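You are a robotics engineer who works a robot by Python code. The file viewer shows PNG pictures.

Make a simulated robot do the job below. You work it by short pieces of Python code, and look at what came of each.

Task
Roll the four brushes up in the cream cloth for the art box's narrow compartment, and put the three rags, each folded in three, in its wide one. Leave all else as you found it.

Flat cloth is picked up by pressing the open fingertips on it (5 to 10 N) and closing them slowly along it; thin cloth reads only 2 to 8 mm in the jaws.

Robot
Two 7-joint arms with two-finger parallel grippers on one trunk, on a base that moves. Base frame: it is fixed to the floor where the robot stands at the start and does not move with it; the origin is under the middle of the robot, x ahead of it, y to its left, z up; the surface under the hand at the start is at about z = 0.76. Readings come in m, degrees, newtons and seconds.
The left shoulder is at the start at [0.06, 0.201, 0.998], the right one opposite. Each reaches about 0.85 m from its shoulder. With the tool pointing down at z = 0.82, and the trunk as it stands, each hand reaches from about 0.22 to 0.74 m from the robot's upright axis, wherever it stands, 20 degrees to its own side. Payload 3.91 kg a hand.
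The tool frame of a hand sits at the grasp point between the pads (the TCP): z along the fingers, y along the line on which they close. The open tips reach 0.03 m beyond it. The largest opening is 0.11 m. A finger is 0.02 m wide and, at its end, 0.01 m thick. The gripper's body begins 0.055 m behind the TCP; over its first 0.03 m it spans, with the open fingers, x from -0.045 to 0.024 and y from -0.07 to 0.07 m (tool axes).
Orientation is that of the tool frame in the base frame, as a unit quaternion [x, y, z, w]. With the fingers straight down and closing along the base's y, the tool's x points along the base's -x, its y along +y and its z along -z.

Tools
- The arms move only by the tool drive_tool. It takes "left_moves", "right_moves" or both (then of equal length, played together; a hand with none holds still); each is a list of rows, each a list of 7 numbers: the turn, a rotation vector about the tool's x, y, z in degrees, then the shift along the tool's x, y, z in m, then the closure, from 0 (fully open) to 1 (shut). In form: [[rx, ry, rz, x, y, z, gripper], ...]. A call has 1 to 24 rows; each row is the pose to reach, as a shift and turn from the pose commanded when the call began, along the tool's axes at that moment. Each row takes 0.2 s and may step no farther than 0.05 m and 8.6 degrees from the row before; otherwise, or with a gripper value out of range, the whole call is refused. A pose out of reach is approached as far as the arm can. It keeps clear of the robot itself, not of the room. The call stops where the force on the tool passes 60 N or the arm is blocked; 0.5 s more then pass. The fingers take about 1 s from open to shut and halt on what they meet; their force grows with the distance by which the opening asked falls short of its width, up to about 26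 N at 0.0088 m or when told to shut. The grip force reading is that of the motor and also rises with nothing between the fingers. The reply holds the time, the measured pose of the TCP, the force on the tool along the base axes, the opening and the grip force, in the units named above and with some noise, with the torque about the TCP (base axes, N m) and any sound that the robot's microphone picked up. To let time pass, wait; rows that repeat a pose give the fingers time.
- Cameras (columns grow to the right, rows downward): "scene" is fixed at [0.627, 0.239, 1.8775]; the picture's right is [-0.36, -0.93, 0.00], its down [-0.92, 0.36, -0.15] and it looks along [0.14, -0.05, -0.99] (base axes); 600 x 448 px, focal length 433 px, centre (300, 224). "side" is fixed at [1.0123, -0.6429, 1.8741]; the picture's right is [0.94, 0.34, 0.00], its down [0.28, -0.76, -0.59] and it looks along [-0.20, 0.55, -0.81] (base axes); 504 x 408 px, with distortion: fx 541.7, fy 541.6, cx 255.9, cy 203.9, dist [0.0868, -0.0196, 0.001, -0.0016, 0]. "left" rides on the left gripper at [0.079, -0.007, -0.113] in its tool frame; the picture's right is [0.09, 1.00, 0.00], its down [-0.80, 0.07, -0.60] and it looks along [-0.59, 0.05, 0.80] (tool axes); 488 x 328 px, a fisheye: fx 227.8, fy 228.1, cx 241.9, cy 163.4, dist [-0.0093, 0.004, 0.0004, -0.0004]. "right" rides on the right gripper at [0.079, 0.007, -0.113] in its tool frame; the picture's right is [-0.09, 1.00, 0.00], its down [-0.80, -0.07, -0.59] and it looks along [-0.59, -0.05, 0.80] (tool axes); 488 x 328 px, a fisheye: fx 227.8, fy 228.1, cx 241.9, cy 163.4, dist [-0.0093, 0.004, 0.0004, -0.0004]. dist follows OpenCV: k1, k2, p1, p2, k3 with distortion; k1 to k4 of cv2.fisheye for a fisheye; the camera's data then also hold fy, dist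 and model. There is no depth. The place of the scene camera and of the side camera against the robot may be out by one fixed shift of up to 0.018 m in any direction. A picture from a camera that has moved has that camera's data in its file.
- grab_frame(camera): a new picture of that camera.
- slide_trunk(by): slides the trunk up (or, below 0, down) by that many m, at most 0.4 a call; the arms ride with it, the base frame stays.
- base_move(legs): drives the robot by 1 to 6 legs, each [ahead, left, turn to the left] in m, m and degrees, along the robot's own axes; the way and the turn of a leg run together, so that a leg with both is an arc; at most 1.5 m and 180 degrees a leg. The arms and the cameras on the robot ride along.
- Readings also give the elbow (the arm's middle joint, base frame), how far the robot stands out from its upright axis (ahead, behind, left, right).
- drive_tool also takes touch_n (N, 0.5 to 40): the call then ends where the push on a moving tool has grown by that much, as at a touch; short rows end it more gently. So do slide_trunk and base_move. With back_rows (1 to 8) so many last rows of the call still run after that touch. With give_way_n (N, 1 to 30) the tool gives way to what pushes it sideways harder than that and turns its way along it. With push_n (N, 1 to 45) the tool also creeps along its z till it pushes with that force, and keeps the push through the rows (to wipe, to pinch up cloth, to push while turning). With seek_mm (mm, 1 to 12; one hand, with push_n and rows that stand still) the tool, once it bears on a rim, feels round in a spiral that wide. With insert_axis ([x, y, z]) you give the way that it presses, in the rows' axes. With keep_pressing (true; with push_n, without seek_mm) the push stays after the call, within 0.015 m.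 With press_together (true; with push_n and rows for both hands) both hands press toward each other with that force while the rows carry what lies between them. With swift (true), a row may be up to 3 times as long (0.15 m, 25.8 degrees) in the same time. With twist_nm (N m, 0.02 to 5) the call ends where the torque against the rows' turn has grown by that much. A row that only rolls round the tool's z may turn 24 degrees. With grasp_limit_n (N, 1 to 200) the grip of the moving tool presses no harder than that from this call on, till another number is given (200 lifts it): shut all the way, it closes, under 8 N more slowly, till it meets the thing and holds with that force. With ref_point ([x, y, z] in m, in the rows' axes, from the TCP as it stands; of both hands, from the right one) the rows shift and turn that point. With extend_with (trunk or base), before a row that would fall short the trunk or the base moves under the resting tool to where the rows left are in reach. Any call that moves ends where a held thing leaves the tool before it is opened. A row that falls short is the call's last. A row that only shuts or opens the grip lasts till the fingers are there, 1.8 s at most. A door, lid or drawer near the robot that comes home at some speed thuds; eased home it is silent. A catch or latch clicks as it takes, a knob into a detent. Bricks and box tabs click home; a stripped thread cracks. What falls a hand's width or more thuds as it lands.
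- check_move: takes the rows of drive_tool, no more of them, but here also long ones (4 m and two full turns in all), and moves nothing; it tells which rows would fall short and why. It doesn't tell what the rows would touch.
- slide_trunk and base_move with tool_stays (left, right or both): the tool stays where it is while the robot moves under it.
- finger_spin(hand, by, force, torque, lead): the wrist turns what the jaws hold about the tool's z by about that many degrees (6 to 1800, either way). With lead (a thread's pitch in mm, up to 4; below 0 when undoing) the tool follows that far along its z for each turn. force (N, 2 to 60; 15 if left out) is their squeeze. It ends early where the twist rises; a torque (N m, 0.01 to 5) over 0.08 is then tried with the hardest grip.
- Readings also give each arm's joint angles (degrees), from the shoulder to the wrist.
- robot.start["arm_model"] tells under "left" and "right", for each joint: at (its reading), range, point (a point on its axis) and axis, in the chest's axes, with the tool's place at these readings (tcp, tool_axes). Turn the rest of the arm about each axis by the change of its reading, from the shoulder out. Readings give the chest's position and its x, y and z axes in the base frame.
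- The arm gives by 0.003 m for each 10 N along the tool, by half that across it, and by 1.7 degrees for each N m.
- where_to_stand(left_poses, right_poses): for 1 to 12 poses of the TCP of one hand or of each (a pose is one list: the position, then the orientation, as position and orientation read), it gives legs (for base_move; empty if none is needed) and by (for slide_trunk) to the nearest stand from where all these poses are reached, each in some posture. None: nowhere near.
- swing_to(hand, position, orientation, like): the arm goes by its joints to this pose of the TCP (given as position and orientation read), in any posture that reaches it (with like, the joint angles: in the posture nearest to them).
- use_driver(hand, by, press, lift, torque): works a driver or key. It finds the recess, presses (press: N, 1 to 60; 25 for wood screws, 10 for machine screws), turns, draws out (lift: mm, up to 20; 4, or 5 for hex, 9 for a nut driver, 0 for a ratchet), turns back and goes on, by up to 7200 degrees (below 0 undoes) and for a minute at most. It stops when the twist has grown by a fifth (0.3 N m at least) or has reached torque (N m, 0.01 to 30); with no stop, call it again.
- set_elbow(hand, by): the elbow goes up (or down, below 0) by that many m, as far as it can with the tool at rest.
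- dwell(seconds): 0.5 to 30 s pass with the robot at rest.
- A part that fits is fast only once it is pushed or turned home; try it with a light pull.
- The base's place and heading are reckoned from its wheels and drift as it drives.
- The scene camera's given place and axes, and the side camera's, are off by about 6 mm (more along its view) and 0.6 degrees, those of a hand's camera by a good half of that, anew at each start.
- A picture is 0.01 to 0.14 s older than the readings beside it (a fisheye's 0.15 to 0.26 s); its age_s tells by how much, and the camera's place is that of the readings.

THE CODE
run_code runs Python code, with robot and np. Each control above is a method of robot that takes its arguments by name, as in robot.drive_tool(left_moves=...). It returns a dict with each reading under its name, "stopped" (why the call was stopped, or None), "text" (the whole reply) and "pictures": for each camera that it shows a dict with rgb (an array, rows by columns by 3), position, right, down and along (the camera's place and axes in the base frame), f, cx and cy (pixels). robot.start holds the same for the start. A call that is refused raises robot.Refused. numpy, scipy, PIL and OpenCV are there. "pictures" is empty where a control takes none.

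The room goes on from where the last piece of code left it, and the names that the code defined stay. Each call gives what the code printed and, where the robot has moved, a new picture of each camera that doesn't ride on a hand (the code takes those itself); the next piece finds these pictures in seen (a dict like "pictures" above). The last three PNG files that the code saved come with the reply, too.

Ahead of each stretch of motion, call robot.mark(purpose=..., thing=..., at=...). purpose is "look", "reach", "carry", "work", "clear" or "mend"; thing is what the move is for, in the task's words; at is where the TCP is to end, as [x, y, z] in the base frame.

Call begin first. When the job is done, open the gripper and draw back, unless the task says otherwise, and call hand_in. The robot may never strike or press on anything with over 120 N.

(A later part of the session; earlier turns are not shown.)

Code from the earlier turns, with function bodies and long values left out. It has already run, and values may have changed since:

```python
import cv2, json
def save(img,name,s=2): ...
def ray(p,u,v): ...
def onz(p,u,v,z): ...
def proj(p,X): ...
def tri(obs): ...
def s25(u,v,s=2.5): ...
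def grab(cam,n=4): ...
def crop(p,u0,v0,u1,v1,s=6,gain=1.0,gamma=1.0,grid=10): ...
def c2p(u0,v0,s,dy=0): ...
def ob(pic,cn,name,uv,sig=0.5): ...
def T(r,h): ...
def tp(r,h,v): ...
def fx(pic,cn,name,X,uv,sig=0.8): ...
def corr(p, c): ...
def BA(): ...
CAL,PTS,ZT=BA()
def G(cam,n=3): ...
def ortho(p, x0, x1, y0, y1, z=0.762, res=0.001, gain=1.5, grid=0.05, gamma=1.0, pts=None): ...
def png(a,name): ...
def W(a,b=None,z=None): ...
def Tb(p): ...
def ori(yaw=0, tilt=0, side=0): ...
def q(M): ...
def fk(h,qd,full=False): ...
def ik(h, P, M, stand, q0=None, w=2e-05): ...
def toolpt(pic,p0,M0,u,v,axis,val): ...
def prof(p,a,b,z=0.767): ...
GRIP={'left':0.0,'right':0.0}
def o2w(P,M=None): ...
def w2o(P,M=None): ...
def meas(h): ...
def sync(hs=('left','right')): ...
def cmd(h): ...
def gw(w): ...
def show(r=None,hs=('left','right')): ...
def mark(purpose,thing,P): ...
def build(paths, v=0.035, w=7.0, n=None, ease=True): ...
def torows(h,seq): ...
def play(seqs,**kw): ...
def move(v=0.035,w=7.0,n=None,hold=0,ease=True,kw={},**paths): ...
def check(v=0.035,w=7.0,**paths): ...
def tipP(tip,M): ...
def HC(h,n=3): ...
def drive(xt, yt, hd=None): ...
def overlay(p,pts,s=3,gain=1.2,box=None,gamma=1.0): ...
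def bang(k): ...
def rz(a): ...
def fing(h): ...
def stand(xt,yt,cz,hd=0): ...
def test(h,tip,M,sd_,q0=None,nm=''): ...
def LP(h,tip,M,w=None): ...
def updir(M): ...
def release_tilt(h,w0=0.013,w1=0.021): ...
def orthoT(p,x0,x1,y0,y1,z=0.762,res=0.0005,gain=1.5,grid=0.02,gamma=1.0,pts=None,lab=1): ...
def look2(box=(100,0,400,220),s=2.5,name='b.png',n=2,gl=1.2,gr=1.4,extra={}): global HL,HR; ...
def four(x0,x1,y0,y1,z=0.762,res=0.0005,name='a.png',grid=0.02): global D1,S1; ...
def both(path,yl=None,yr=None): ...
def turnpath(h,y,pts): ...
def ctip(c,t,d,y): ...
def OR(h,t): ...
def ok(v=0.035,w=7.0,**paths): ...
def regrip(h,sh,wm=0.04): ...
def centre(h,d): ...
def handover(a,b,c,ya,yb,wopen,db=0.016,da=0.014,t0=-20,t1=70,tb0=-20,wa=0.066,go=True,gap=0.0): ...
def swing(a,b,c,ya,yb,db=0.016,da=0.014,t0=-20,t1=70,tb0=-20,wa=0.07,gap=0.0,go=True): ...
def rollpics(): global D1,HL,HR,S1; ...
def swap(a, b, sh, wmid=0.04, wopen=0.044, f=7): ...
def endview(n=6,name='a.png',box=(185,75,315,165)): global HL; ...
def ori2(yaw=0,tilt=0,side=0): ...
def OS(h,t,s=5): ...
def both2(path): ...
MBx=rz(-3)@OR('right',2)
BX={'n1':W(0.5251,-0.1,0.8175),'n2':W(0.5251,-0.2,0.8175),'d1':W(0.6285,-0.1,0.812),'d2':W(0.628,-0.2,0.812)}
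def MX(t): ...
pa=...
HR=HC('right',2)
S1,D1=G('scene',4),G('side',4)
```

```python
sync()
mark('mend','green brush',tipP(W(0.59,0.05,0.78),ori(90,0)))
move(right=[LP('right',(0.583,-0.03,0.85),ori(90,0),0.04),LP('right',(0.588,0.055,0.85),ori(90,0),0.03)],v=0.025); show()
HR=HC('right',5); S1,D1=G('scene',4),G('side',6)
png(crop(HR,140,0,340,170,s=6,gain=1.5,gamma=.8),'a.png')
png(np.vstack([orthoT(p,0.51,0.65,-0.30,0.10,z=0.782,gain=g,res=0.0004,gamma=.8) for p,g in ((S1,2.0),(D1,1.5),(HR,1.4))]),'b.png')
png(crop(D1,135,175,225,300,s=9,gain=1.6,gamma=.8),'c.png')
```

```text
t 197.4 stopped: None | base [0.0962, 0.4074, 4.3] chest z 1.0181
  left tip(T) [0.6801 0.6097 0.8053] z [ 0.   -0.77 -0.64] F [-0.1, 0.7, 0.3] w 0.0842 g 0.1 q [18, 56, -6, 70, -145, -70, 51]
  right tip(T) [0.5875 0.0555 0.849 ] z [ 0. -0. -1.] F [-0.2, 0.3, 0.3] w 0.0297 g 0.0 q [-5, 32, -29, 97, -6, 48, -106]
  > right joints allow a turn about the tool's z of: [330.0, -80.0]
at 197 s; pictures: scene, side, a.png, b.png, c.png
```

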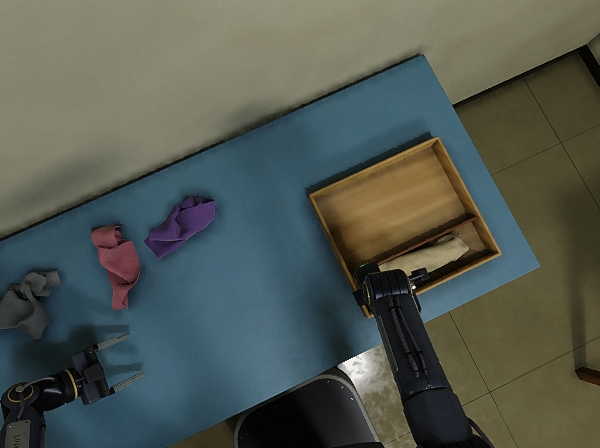

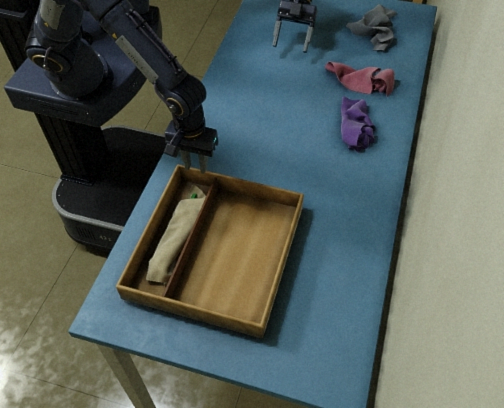

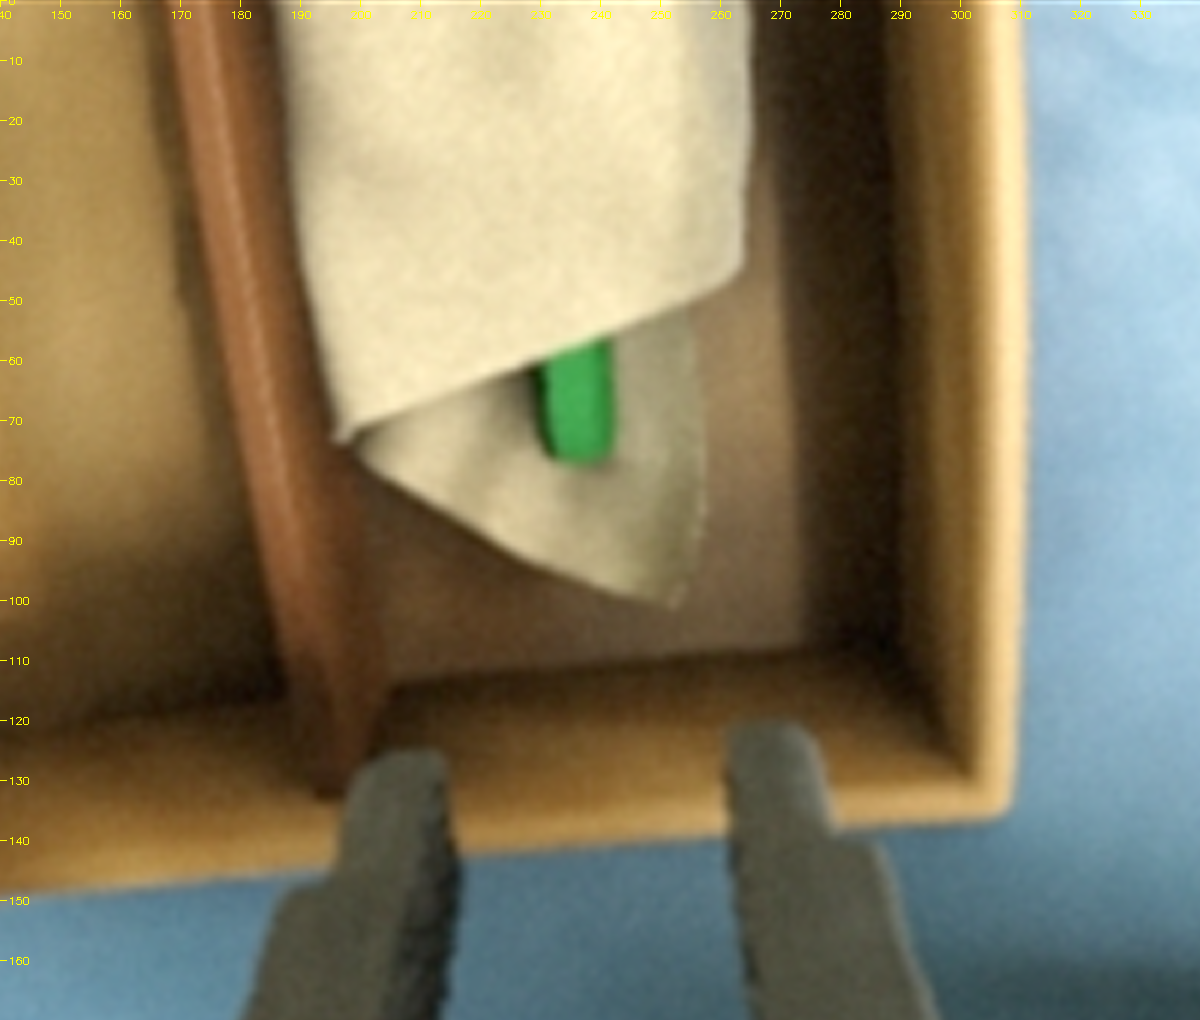

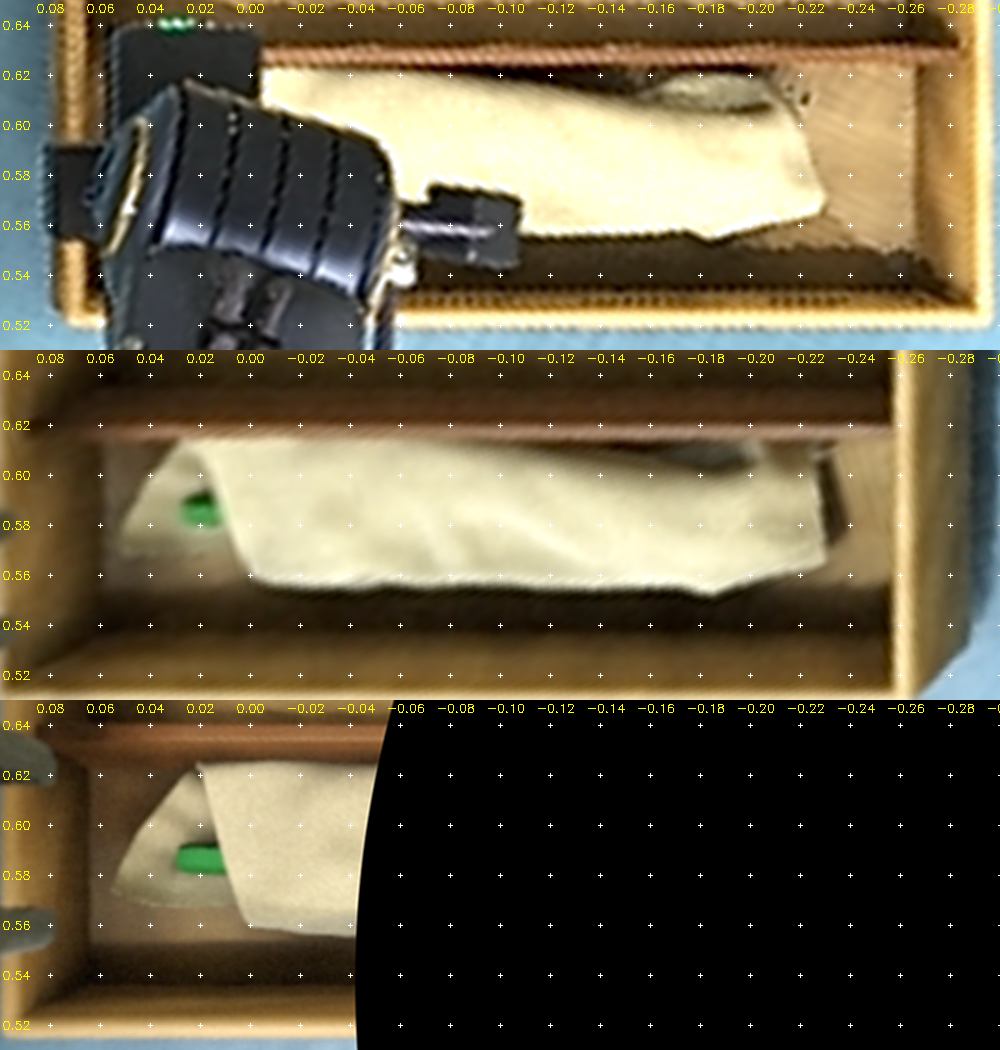

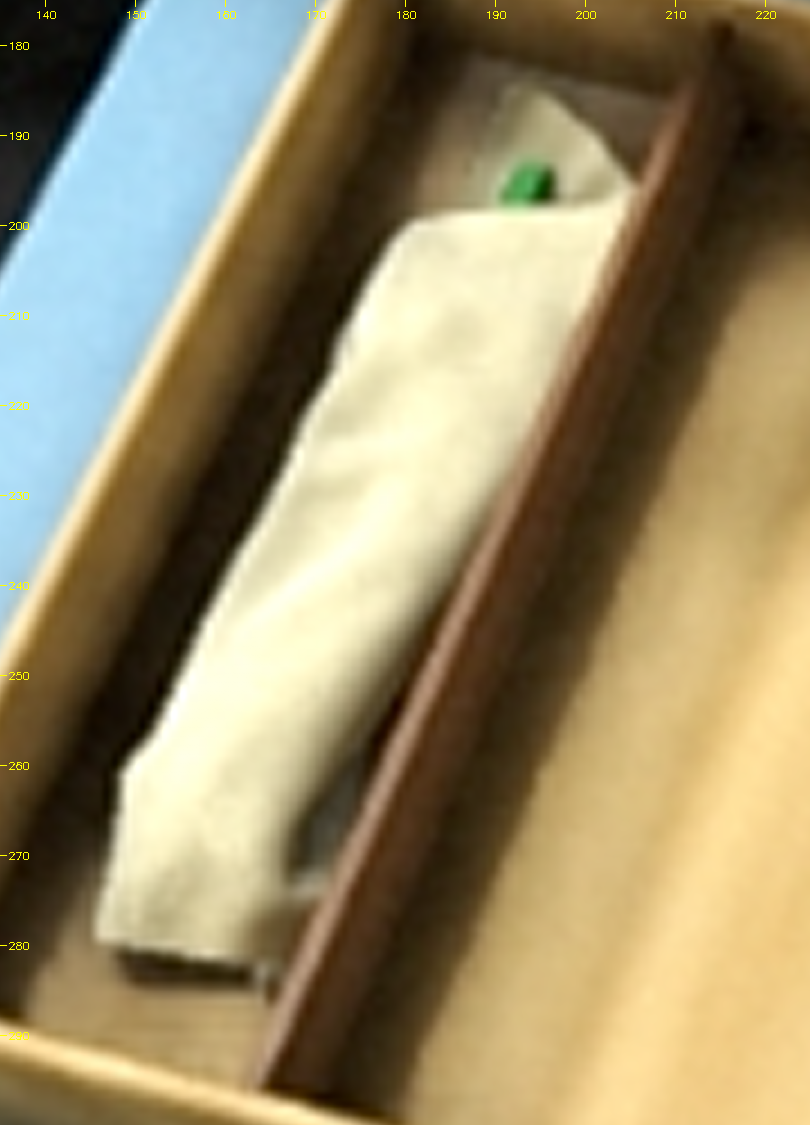

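```python
sync()
pa=dict(right=[LP('right',(0.588,0.04,0.87),ori2(0,0,-15),0.06),LP('right',(0.588,0.005,0.848),ori2(-90,0,-45),0.08)])
mark('look','roll of brushes',pa['right'][-1][0])
if ok(**pa,w=8): move(**pa,w=8); show()
HR=HC('right',16)
u,v=proj(HR,W(0.59,0.01,0.778))[0]; print(u,v)
png(np.vstack([crop(HR,u-60,v-45,u+60,v+35,s=8,gain=1.3,gamma=.8,grid=0)[::-1,::-1],crop(HR,u-60,v-45,u+60,v+35,s=8,gain=4,gamma=.8,grid=0)[::-1,::-1]]).copy(),'a.png')
```

```text
25 rows: every row is in reach
t 204.0 stopped: None | base [0.0962, 0.4074, 4.3] chest z 1.0178
  left tip(T) [0.6801 0.6103 0.8052] z [ 0.   -0.77 -0.64] F [0.1, 1.1, 0.3] w 0.0842 g 0.1 q [18, 56, -6, 70, -145, -70, 51]
  right tip(T) [0.5883 0.0045 0.8476] z [ 0.   -0.71 -0.71] F [-0.3, 0.1, 0.0] w 0.0807 g 0.0 q [-44, 86, -88, 104, 36, 37, 59]
  > right joints allow a turn about the tool's z of: [130.0, -310.0]
234.32620504822023 51.87390884077159
at 204 s; pictures: scene, side, a.png
```

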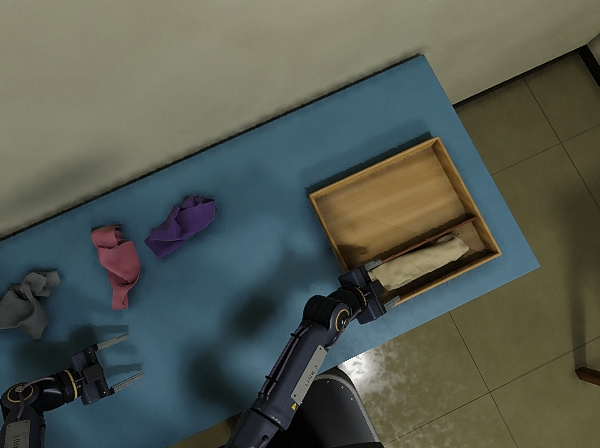

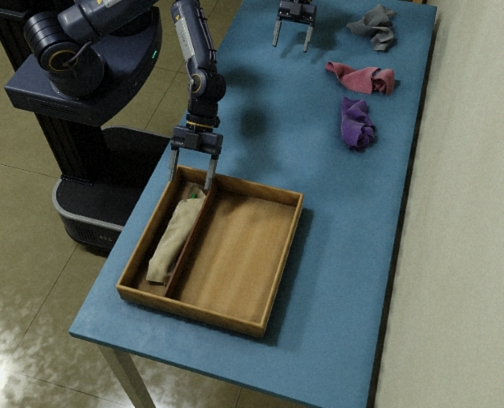

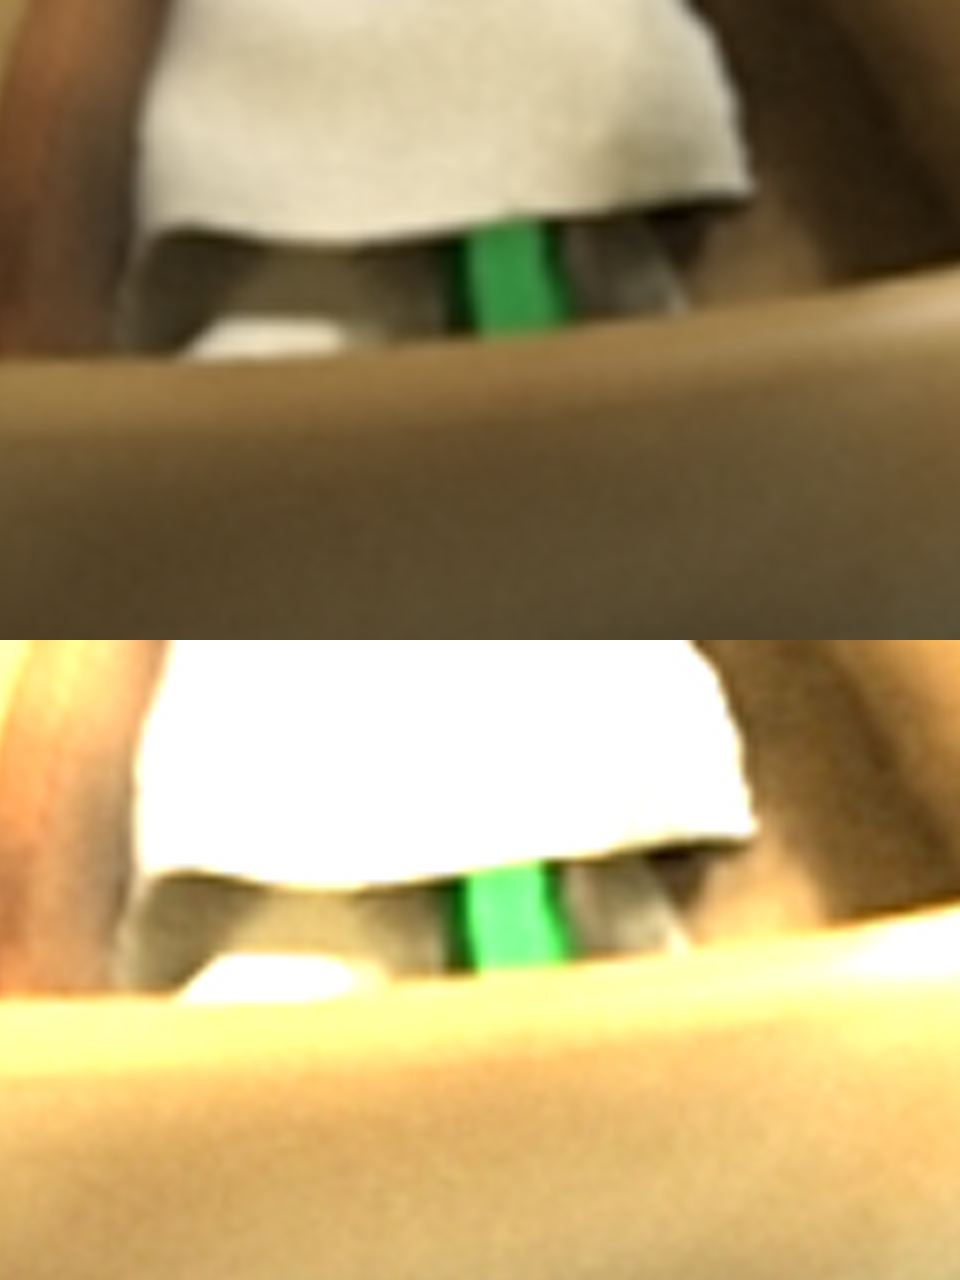

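```python
sync(); Mq=ori2(-90,7,0)
pa=dict(right=[LP('right',(0.582,-0.06,0.85),ori2(-90,4,-18),0.066),LP('right',(0.579,-0.105,0.83),Mq,0.064)])
mark('mend','roll of brushes',tipP(W(0.583,-0.105,0.773),Mq))
if ok(**pa): move(**pa); show()
HR=HC('right',3)
png(np.hstack([overlay(HR,{**fing('right'),'d':W(0.625,-0.105,0.812),'n':W(0.534,-0.105,0.8175),'f':W(0.615,-0.105,0.775),'g':W(0.551,-0.105,0.775)},box=(130,0,350,200),s=4,gain=1.3)]),'a.png')
```

```text
8 rows: every row is in reach
t 206.1 stopped: None | base [0.0962, 0.4074, 4.3] chest z 1.0178
  left tip(T) [0.6801 0.6096 0.8054] z [ 0.   -0.76 -0.64] F [0.2, 1.1, 0.3] w 0.0842 g 0.1 q [18, 56, -6, 70, -145, -70, 51]
  right tip(T) [ 0.579  -0.1052  0.8298] z [ 0.12  0.   -0.99] F [-0.3, 0.4, 0.1] w 0.0653 g 0.1 q [-1, 47, -64, 86, 42, 54, 22]
  > right joints allow a turn about the tool's z of: [160.0, -250.0]
at 206 s; pictures: scene, side, a.png
```

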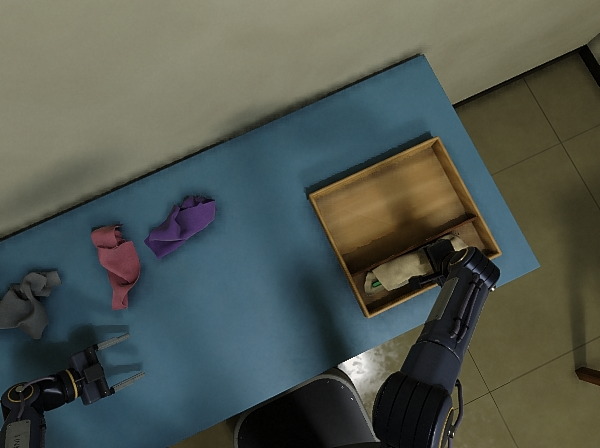

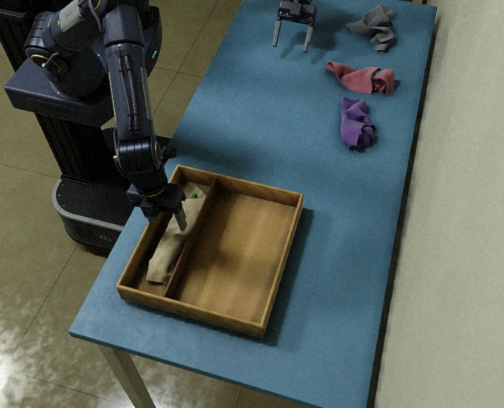

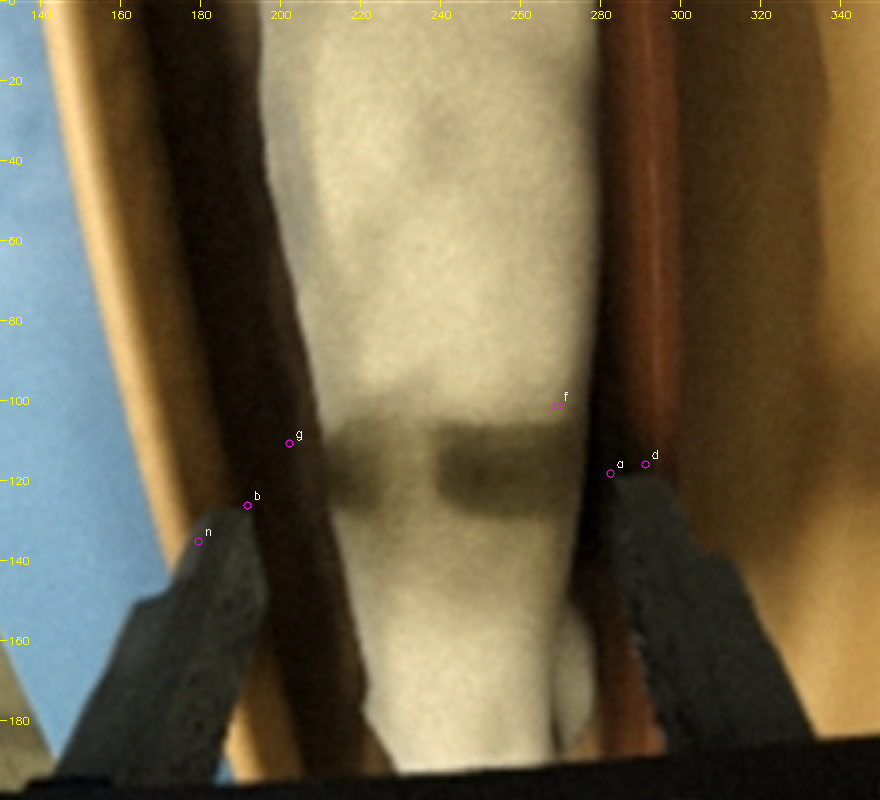

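```python
import inspect
show()
```

```text
t 206.1 stopped: None | base [0.0962, 0.4074, 4.3] chest z 1.0178
  left tip(T) [0.6801 0.6096 0.8054] z [ 0.   -0.76 -0.64] F [0.2, 1.1, 0.3] w 0.0842 g 0.1 q [18, 56, -6, 70, -145, -70, 51]
  right tip(T) [ 0.579  -0.1052  0.8298] z [ 0.12  0.   -0.99] F [-0.3, 0.4, 0.1] w 0.0653 g 0.1 q [-1, 47, -64, 86, 42, 54, 22]
  > right joints allow a turn about the tool's z of: [160.0, -250.0]
at 206 s; pictures: none, as the robot has not moved
```

```python
S1,D1=G('scene',4),G('side',4)
png(np.hstack([crop(S1,0,0,600,448,s=1.6,gain=1.5,grid=0),cv2.resize(crop(D1,0,0,504,408,s=1.6,gain=1.2,grid=0),(886,716))]),'a.png')
HL,HR=HC('left',3),HC('right',3)
png(overlay(HR,fing('right'),box=(0,0,488,328),s=2.6,gain=1.4),'b.png')
png(np.hstack([orthoT(S1,0.50,0.70,-0.30,0.10,z=0.785,res=0.0005,gain=1.6),orthoT(D1,0.50,0.70,-0.30,0.10,z=0.785,res=0.0005,gain=1.3)]),'c.png')
```

```text
at 206 s; pictures: a.png, b.png, c.png
```

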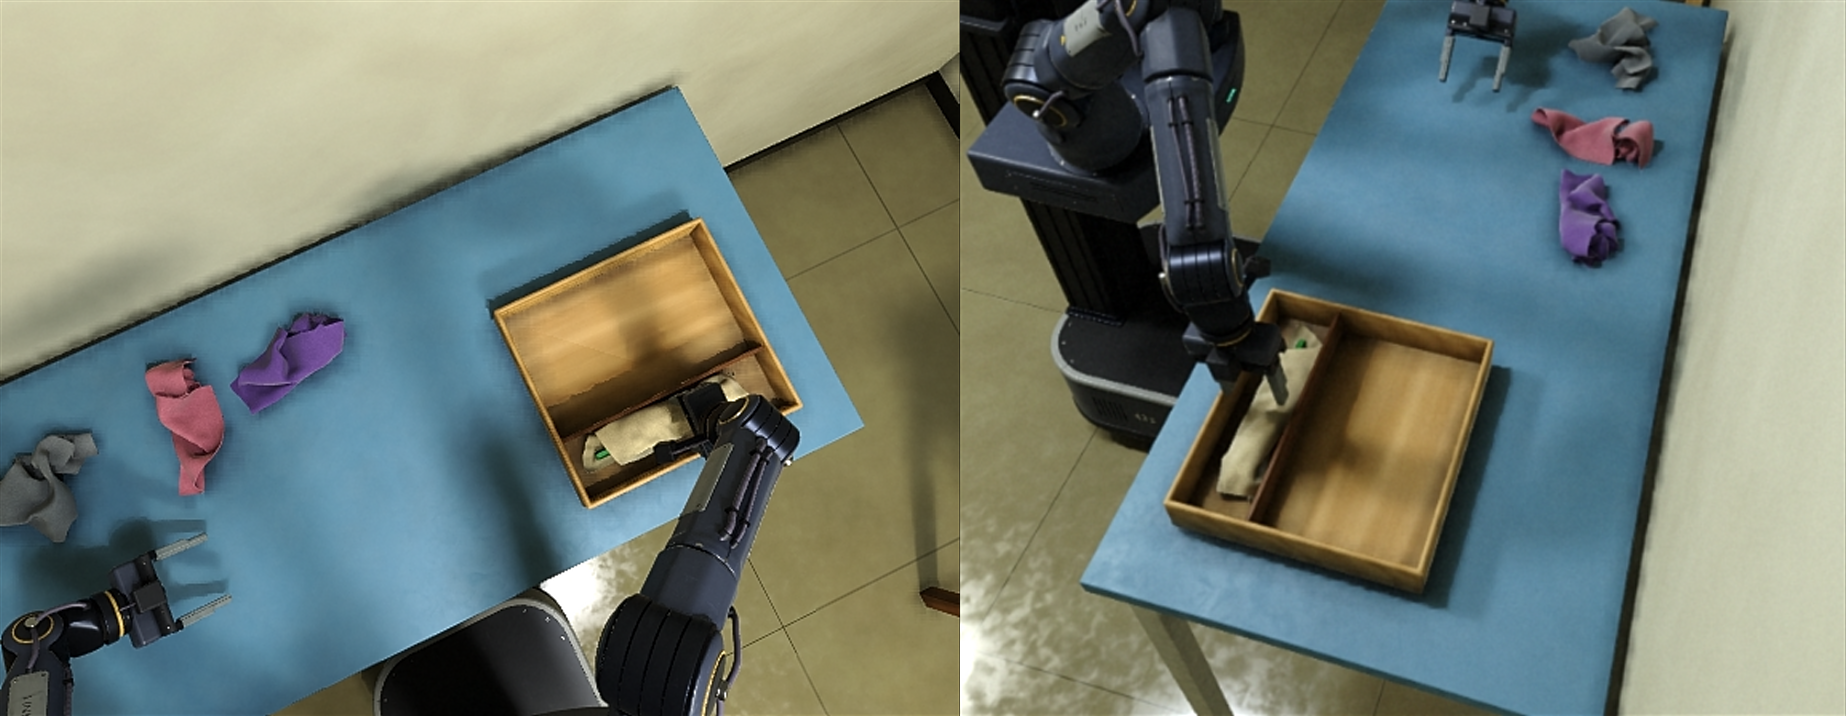

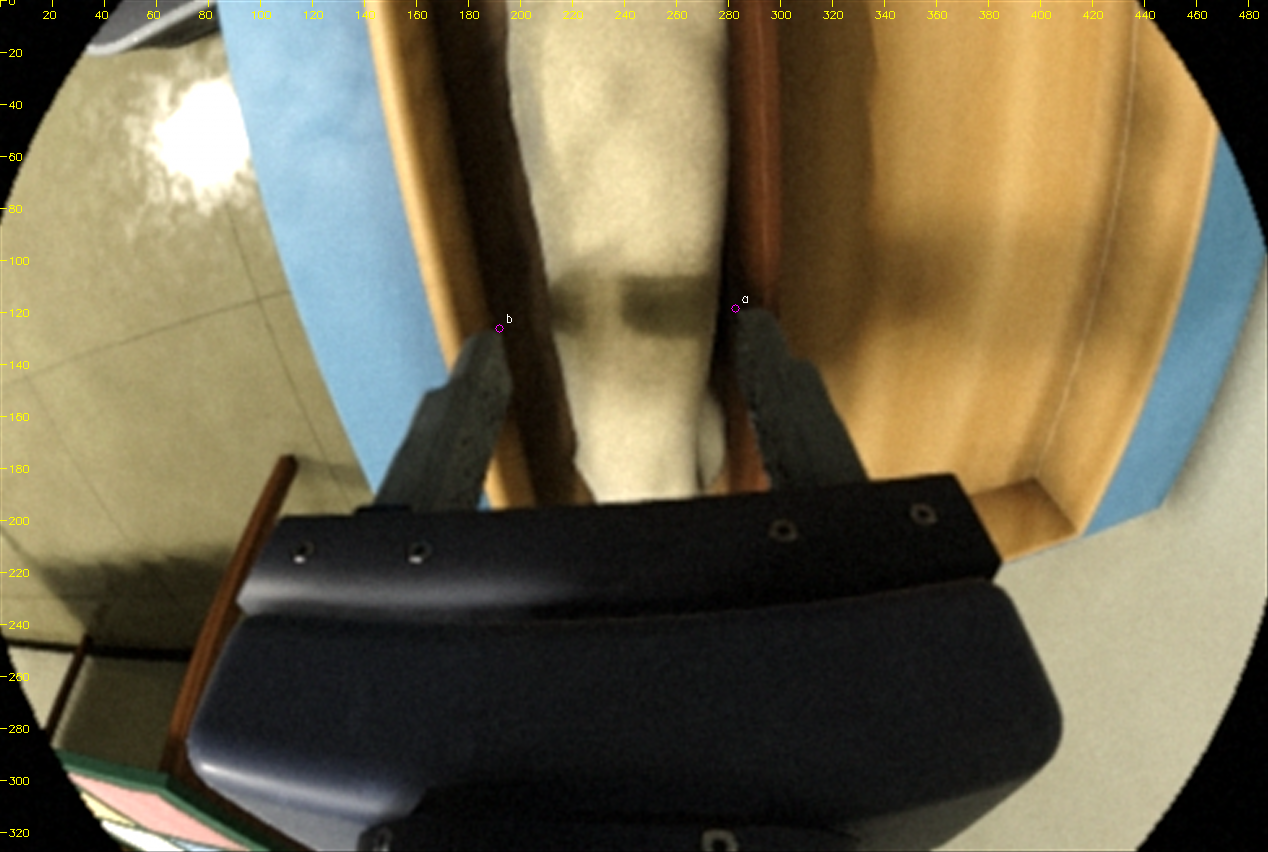

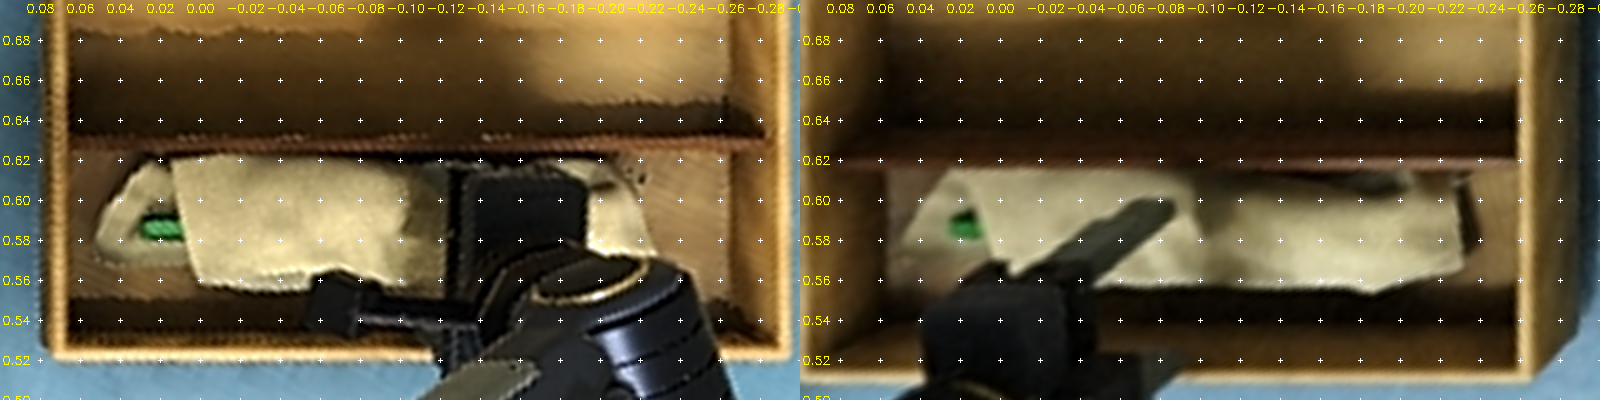

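```python
sync()
Mq=ori2(-90,6,0)
wp=LP('right',(0.584,-0.105,0.774),Mq,0.062)
mark('mend','roll of brushes',wp[0])
r=move(right=[LP('right',(0.581,-0.105,0.805),Mq,0.063),wp],v=0.012,kw=dict(touch_n=6)); show(r,('right',))
HR=HC('right',2); png(overlay(HR,fing('right'),box=(100,0,400,220),s=3.5,gain=1.5),'b.png')
```

```text
t 208.4 stopped: stopped in row 5 (right hand): the force on the tool changed by as much as was asked; the commanded pose now lies on the row's line, as far along as the tool got | base [0.0962, 0.4074, 4.3] chest z 1.0185
  right tip(T) [ 0.5818 -0.1047  0.7962] z [ 0.11  0.   -0.99] F [-0.3, 0.2, 0.5] w 0.0624 g 0.1 q [1, 51, -62, 85, 45, 51, 20]
  > right joints allow a turn about the tool's z of: [160.0, -250.0]
at 208 s; pictures: scene, side, b.png
```

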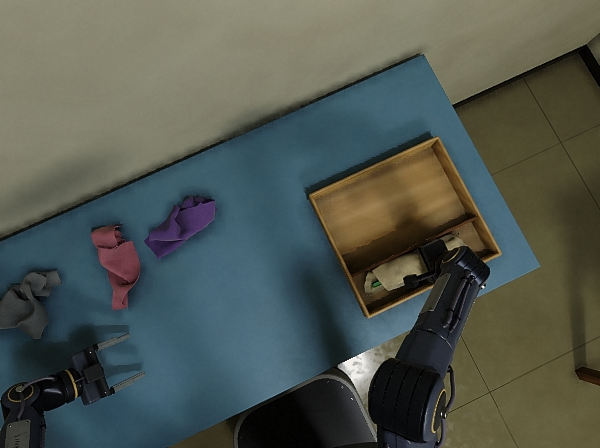

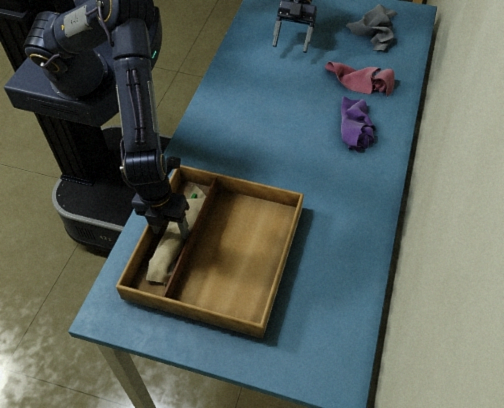

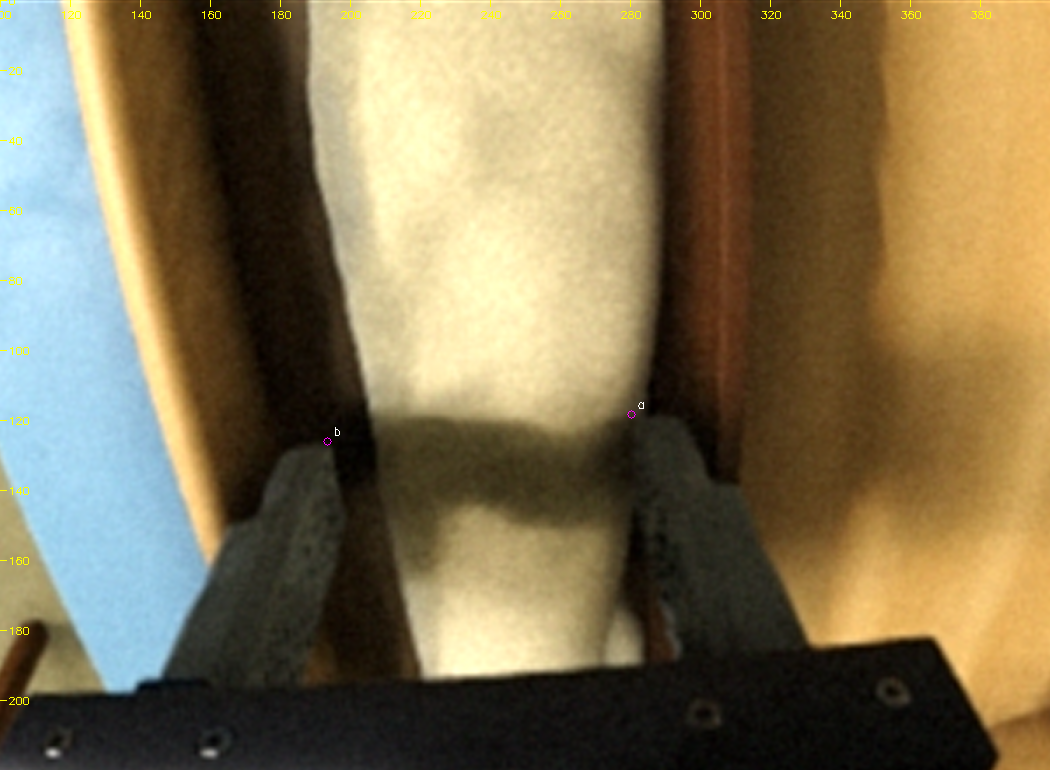

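```python
sync()
Mq=ori2(-90,3,0)
wp=LP('right',(0.580,-0.105,0.773),Mq,0.056)
r=move(right=[LP('right',(0.579,-0.105,0.798),Mq,0.056)],n=2,hold=1)
r=move(right=[wp],v=0.008,kw=dict(touch_n=6)); show(r,('right',))
HR=HC('right',2); png(overlay(HR,fing('right'),box=(100,0,400,220),s=3.5,gain=1.5),'b.png')
```

```text
t 210.8 stopped: stopped in row 5 (right hand): the force on the tool changed by as much as was asked; the commanded pose now lies on the row's line, as far along as the tool got | base [0.0962, 0.4074, 4.3] chest z 1.0185
  right tip(T) [ 0.5801 -0.1055  0.7804] z [ 0.05 -0.   -1.  ] F [0.0, -0.1, 0.8] w 0.0554 g 0.2 q [2, 54, -62, 82, 44, 53, 23]
  > right joints allow a turn about the tool's z of: [160.0, -250.0]
at 211 s; pictures: scene, side, b.png
```

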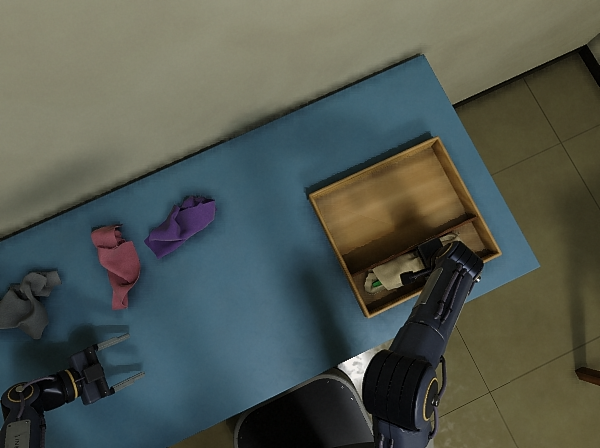

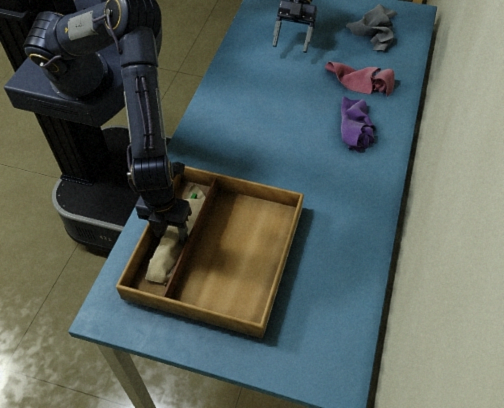

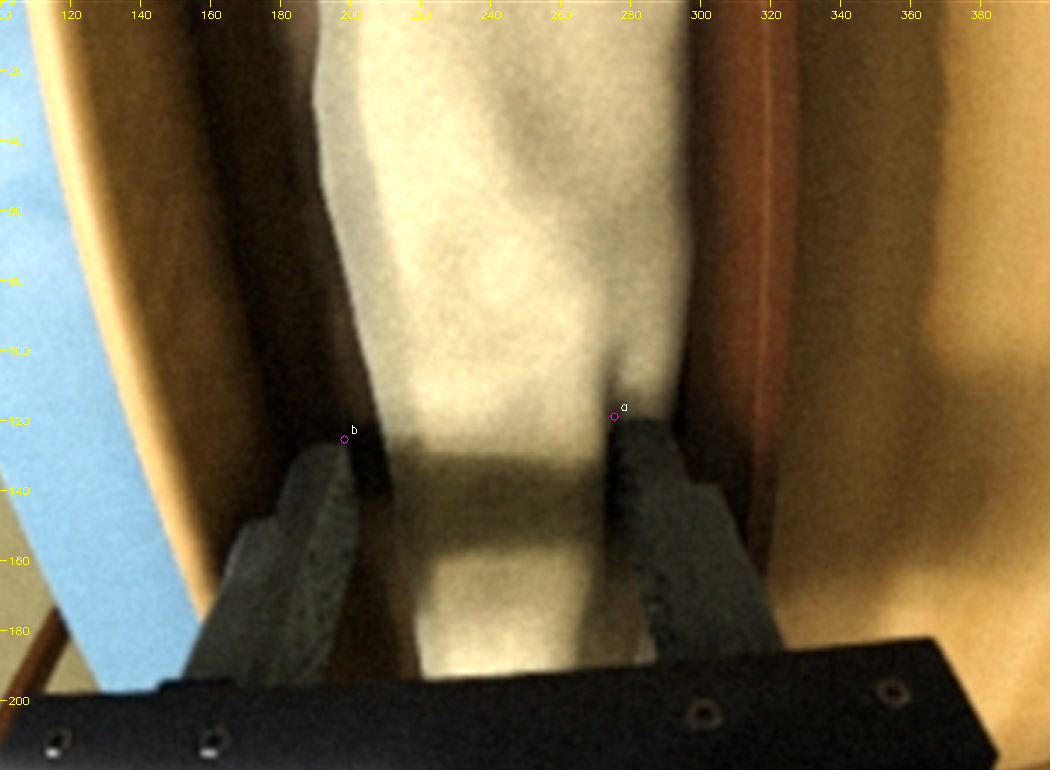

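```python
sync()
Mq=ori2(-90,3,0)
r=move(right=[LP('right',(0.580,-0.105,0.7792),Mq,0.056),LP('right',(0.574,-0.105,0.7790),Mq,0.044)],n=5,hold=2,kw=dict(grasp_limit_n=15)); show(r,('right',))
Mq=ori2(-90,5,0)
r=move(right=[LP('right',(0.574,-0.105,0.790),None or Mq,0.044),LP('right',(0.582,-0.105,0.790),Mq,0.056)],n=4,hold=2)
r=move(right=[LP('right',(0.5825,-0.105,0.773),Mq,0.056)],v=0.008,kw=dict(touch_n=7)); show(r,('right',))
HR=HC('right',2); png(overlay(HR,fing('right'),box=(100,0,400,220),s=3.5,gain=1.5),'b.png')
```

```text
t 212.3 stopped: None | base [0.0963, 0.4074, 4.3] chest z 1.0186
  right tip(T) [ 0.5735 -0.1049  0.78  ] z [ 0.05  0.   -1.  ] F [0.6, 0.5, 2.4] w 0.0429 g 0.9 q [2, 54, -62, 84, 44, 52, 22]
  > right joints allow a turn about the tool's z of: [160.0, -250.0]
t 214.8 stopped: None | base [0.0962, 0.4074, 4.3] chest z 1.0186
  right tip(T) [ 0.5813 -0.1046  0.7733] z [ 0.09 -0.   -1.  ] F [-0.7, -0.2, 2.9] w 0.0564 g 0.5 q [3, 54, -60, 84, 45, 50, 21]
  > right joints allow a turn about the tool's z of: [160.0, -250.0]
at 215 s; pictures: scene, side, b.png
```

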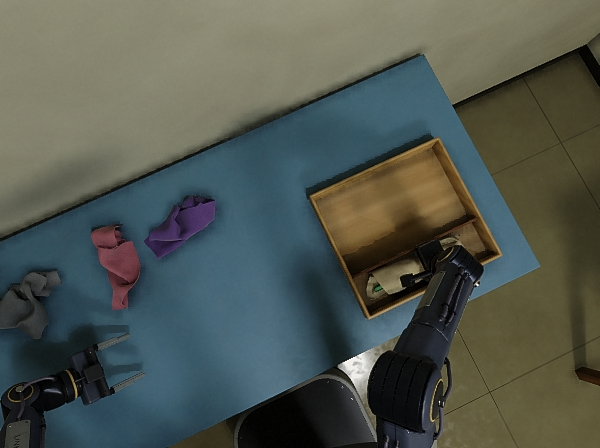

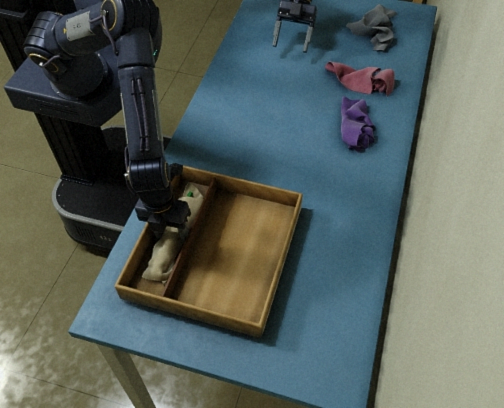

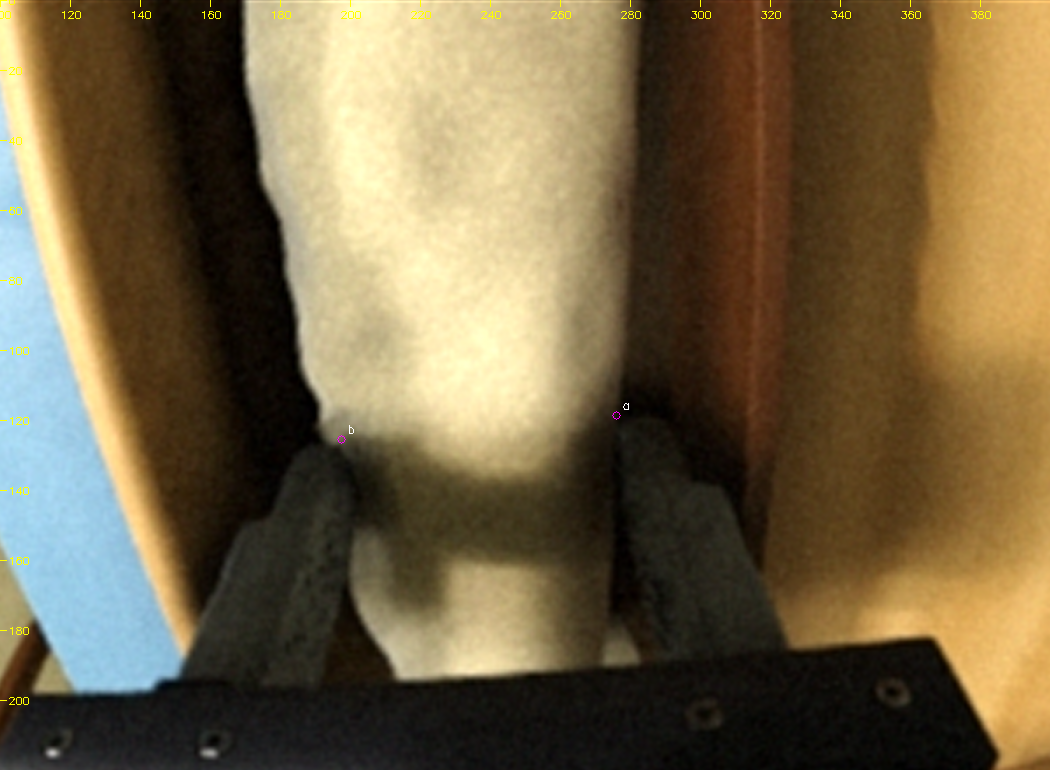

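```python
sync()
M0=ori2(-90,0,0)
r=move(right=[LP('right',(0.581,-0.105,0.7712),M0,0.045),LP('right',(0.581,-0.105,0.7705),M0,0.020)],n=8,hold=4,kw=dict(grasp_limit_n=12)); show(r,('right',))
r=move(right=[LP('right',(0.581,-0.105,0.80),M0,None)],v=0.008); show(r,('right',))
HR=HC('right',2); png(overlay(HR,fing('right'),box=(0,0,488,328),s=2.2,gain=1.5),'b.png')
S1,D1=G('scene',2),G('side',2)
png(np.hstack([orthoT(S1,0.50,0.70,-0.30,0.10,z=0.81,res=0.0005,gain=1.6),orthoT(D1,0.50,0.70,-0.30,0.10,z=0.81,res=0.0005,gain=1.3)]),'c.png')
```

```text
t 217.8 stopped: None | base [0.0962, 0.4074, 4.3] chest z 1.0186
  right tip(T) [ 0.5817 -0.1051  0.7717] z [ 0. -0. -1.] F [-0.2, -0.1, 4.3] w 0.04 g 11.7 q [3, 57, -62, 80, 42, 55, 26]
  > right joints allow a turn about the tool's z of: [160.0, -250.0]
t 219.3 stopped: None | base [0.0962, 0.4074, 4.3] chest z 1.0186
  right tip(T) [ 0.5817 -0.1053  0.7998] z [ 0. -0. -1.] F [-0.2, 0.3, -0.6] w 0.0394 g 10.3 q [1, 54, -64, 80, 40, 57, 27]
  > right joints allow a turn about the tool's z of: [160.0, -250.0]
at 220 s; pictures: scene, side, b.png, c.png
```

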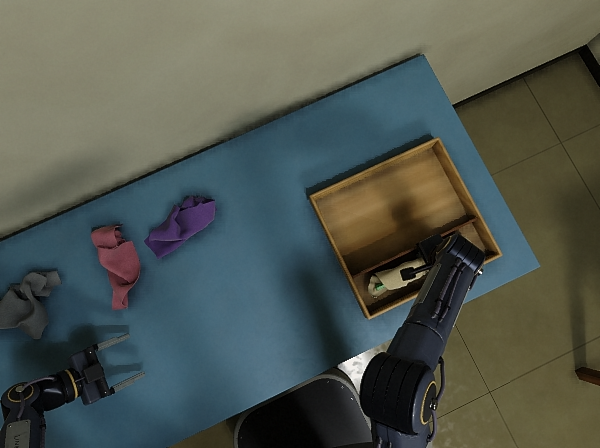

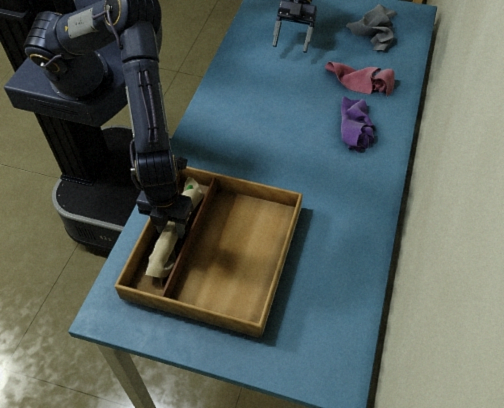

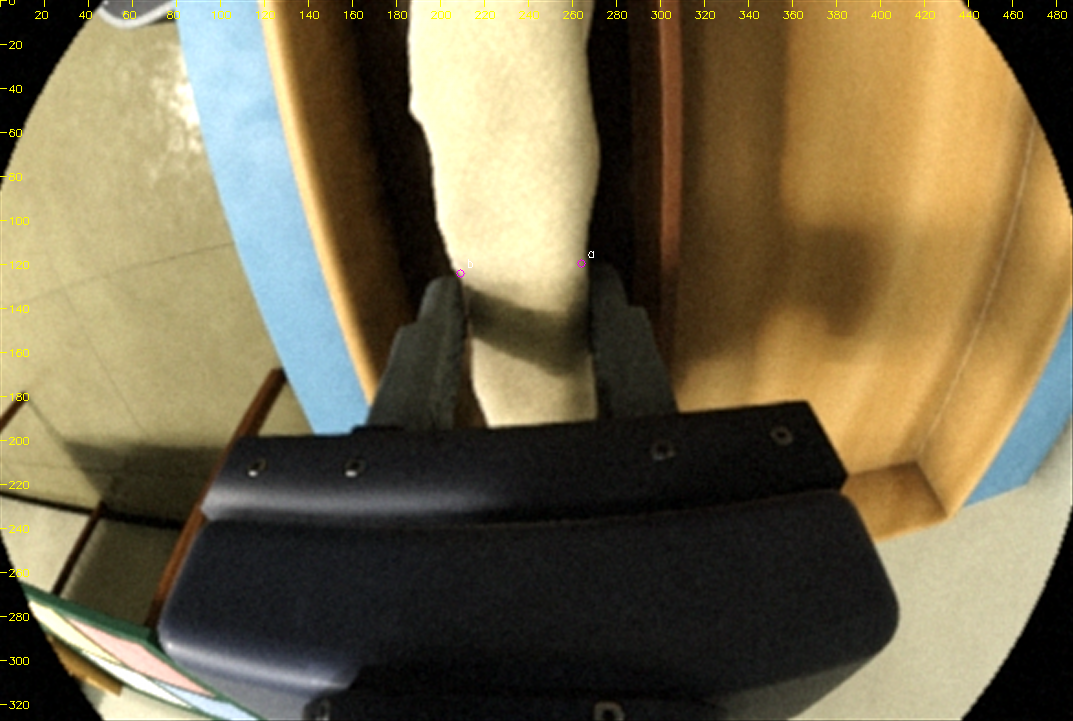

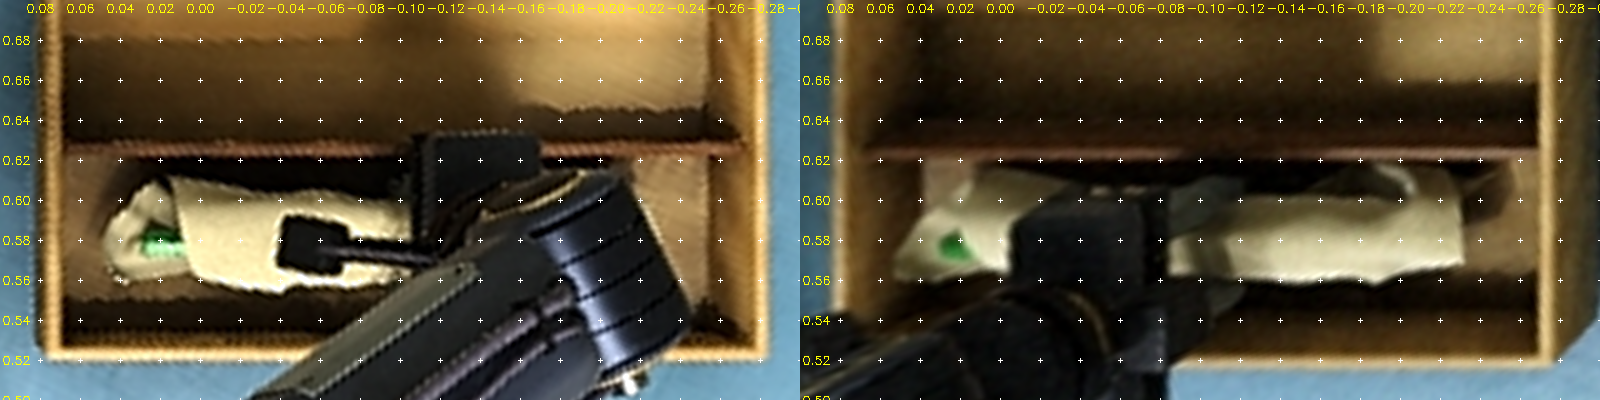

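```python
sync()
path=[LP('right',(0.583,-0.10,0.865),M0,None),LP('right',(0.62,0.05,0.885),M0,None),LP('right',(0.70,0.28,0.87),M0,None),LP('right',(0.72,0.385,0.83),M0,None)]
mark('mend','roll of brushes',path[-1][0])
if ok(v=0.022,right=path):
    r=move(right=path,v=[0.014,0.024,0.028,0.022]); show(r)
    HL=HC('left',4); png(crop(HL,140,20,360,190,s=5,gain=1.4,gamma=.7,grid=0)[::-1,::-1].copy(),'a.png')
    S1,D1=G('scene',2),G('side',2)
    png(np.hstack([orthoT(S1,0.62,0.82,0.20,0.60,z=0.84,res=0.0005,gain=1.6),orthoT(D1,0.62,0.82,0.20,0.60,z=0.84,res=0.0005,gain=1.3)]),'c.png')
```

```text
28 rows: every row is in reach
t 221.0 stopped: stopped in row 3 (right hand): the held thing left the tool; the commanded pose is now the measured one | base [0.0962, 0.4074, 4.3] chest z 1.0182
  left tip(T) [0.68   0.6096 0.8054] z [ 0.   -0.76 -0.64] F [0.3, 0.8, 0.5] w 0.0842 g 0.1 q [18, 56, -6, 70, -145, -70, 51]
  right tip(T) [ 0.5816 -0.1037  0.8378] z [ 0. -0. -1.] F [-0.1, 0.3, 0.1] w 0.023 g 0.0 q [-2, 51, -68, 79, 38, 62, 28]
  > right joints allow a turn about the tool's z of: [160.0, -240.0]
at 221 s; pictures: scene, side, a.png, c.png
```

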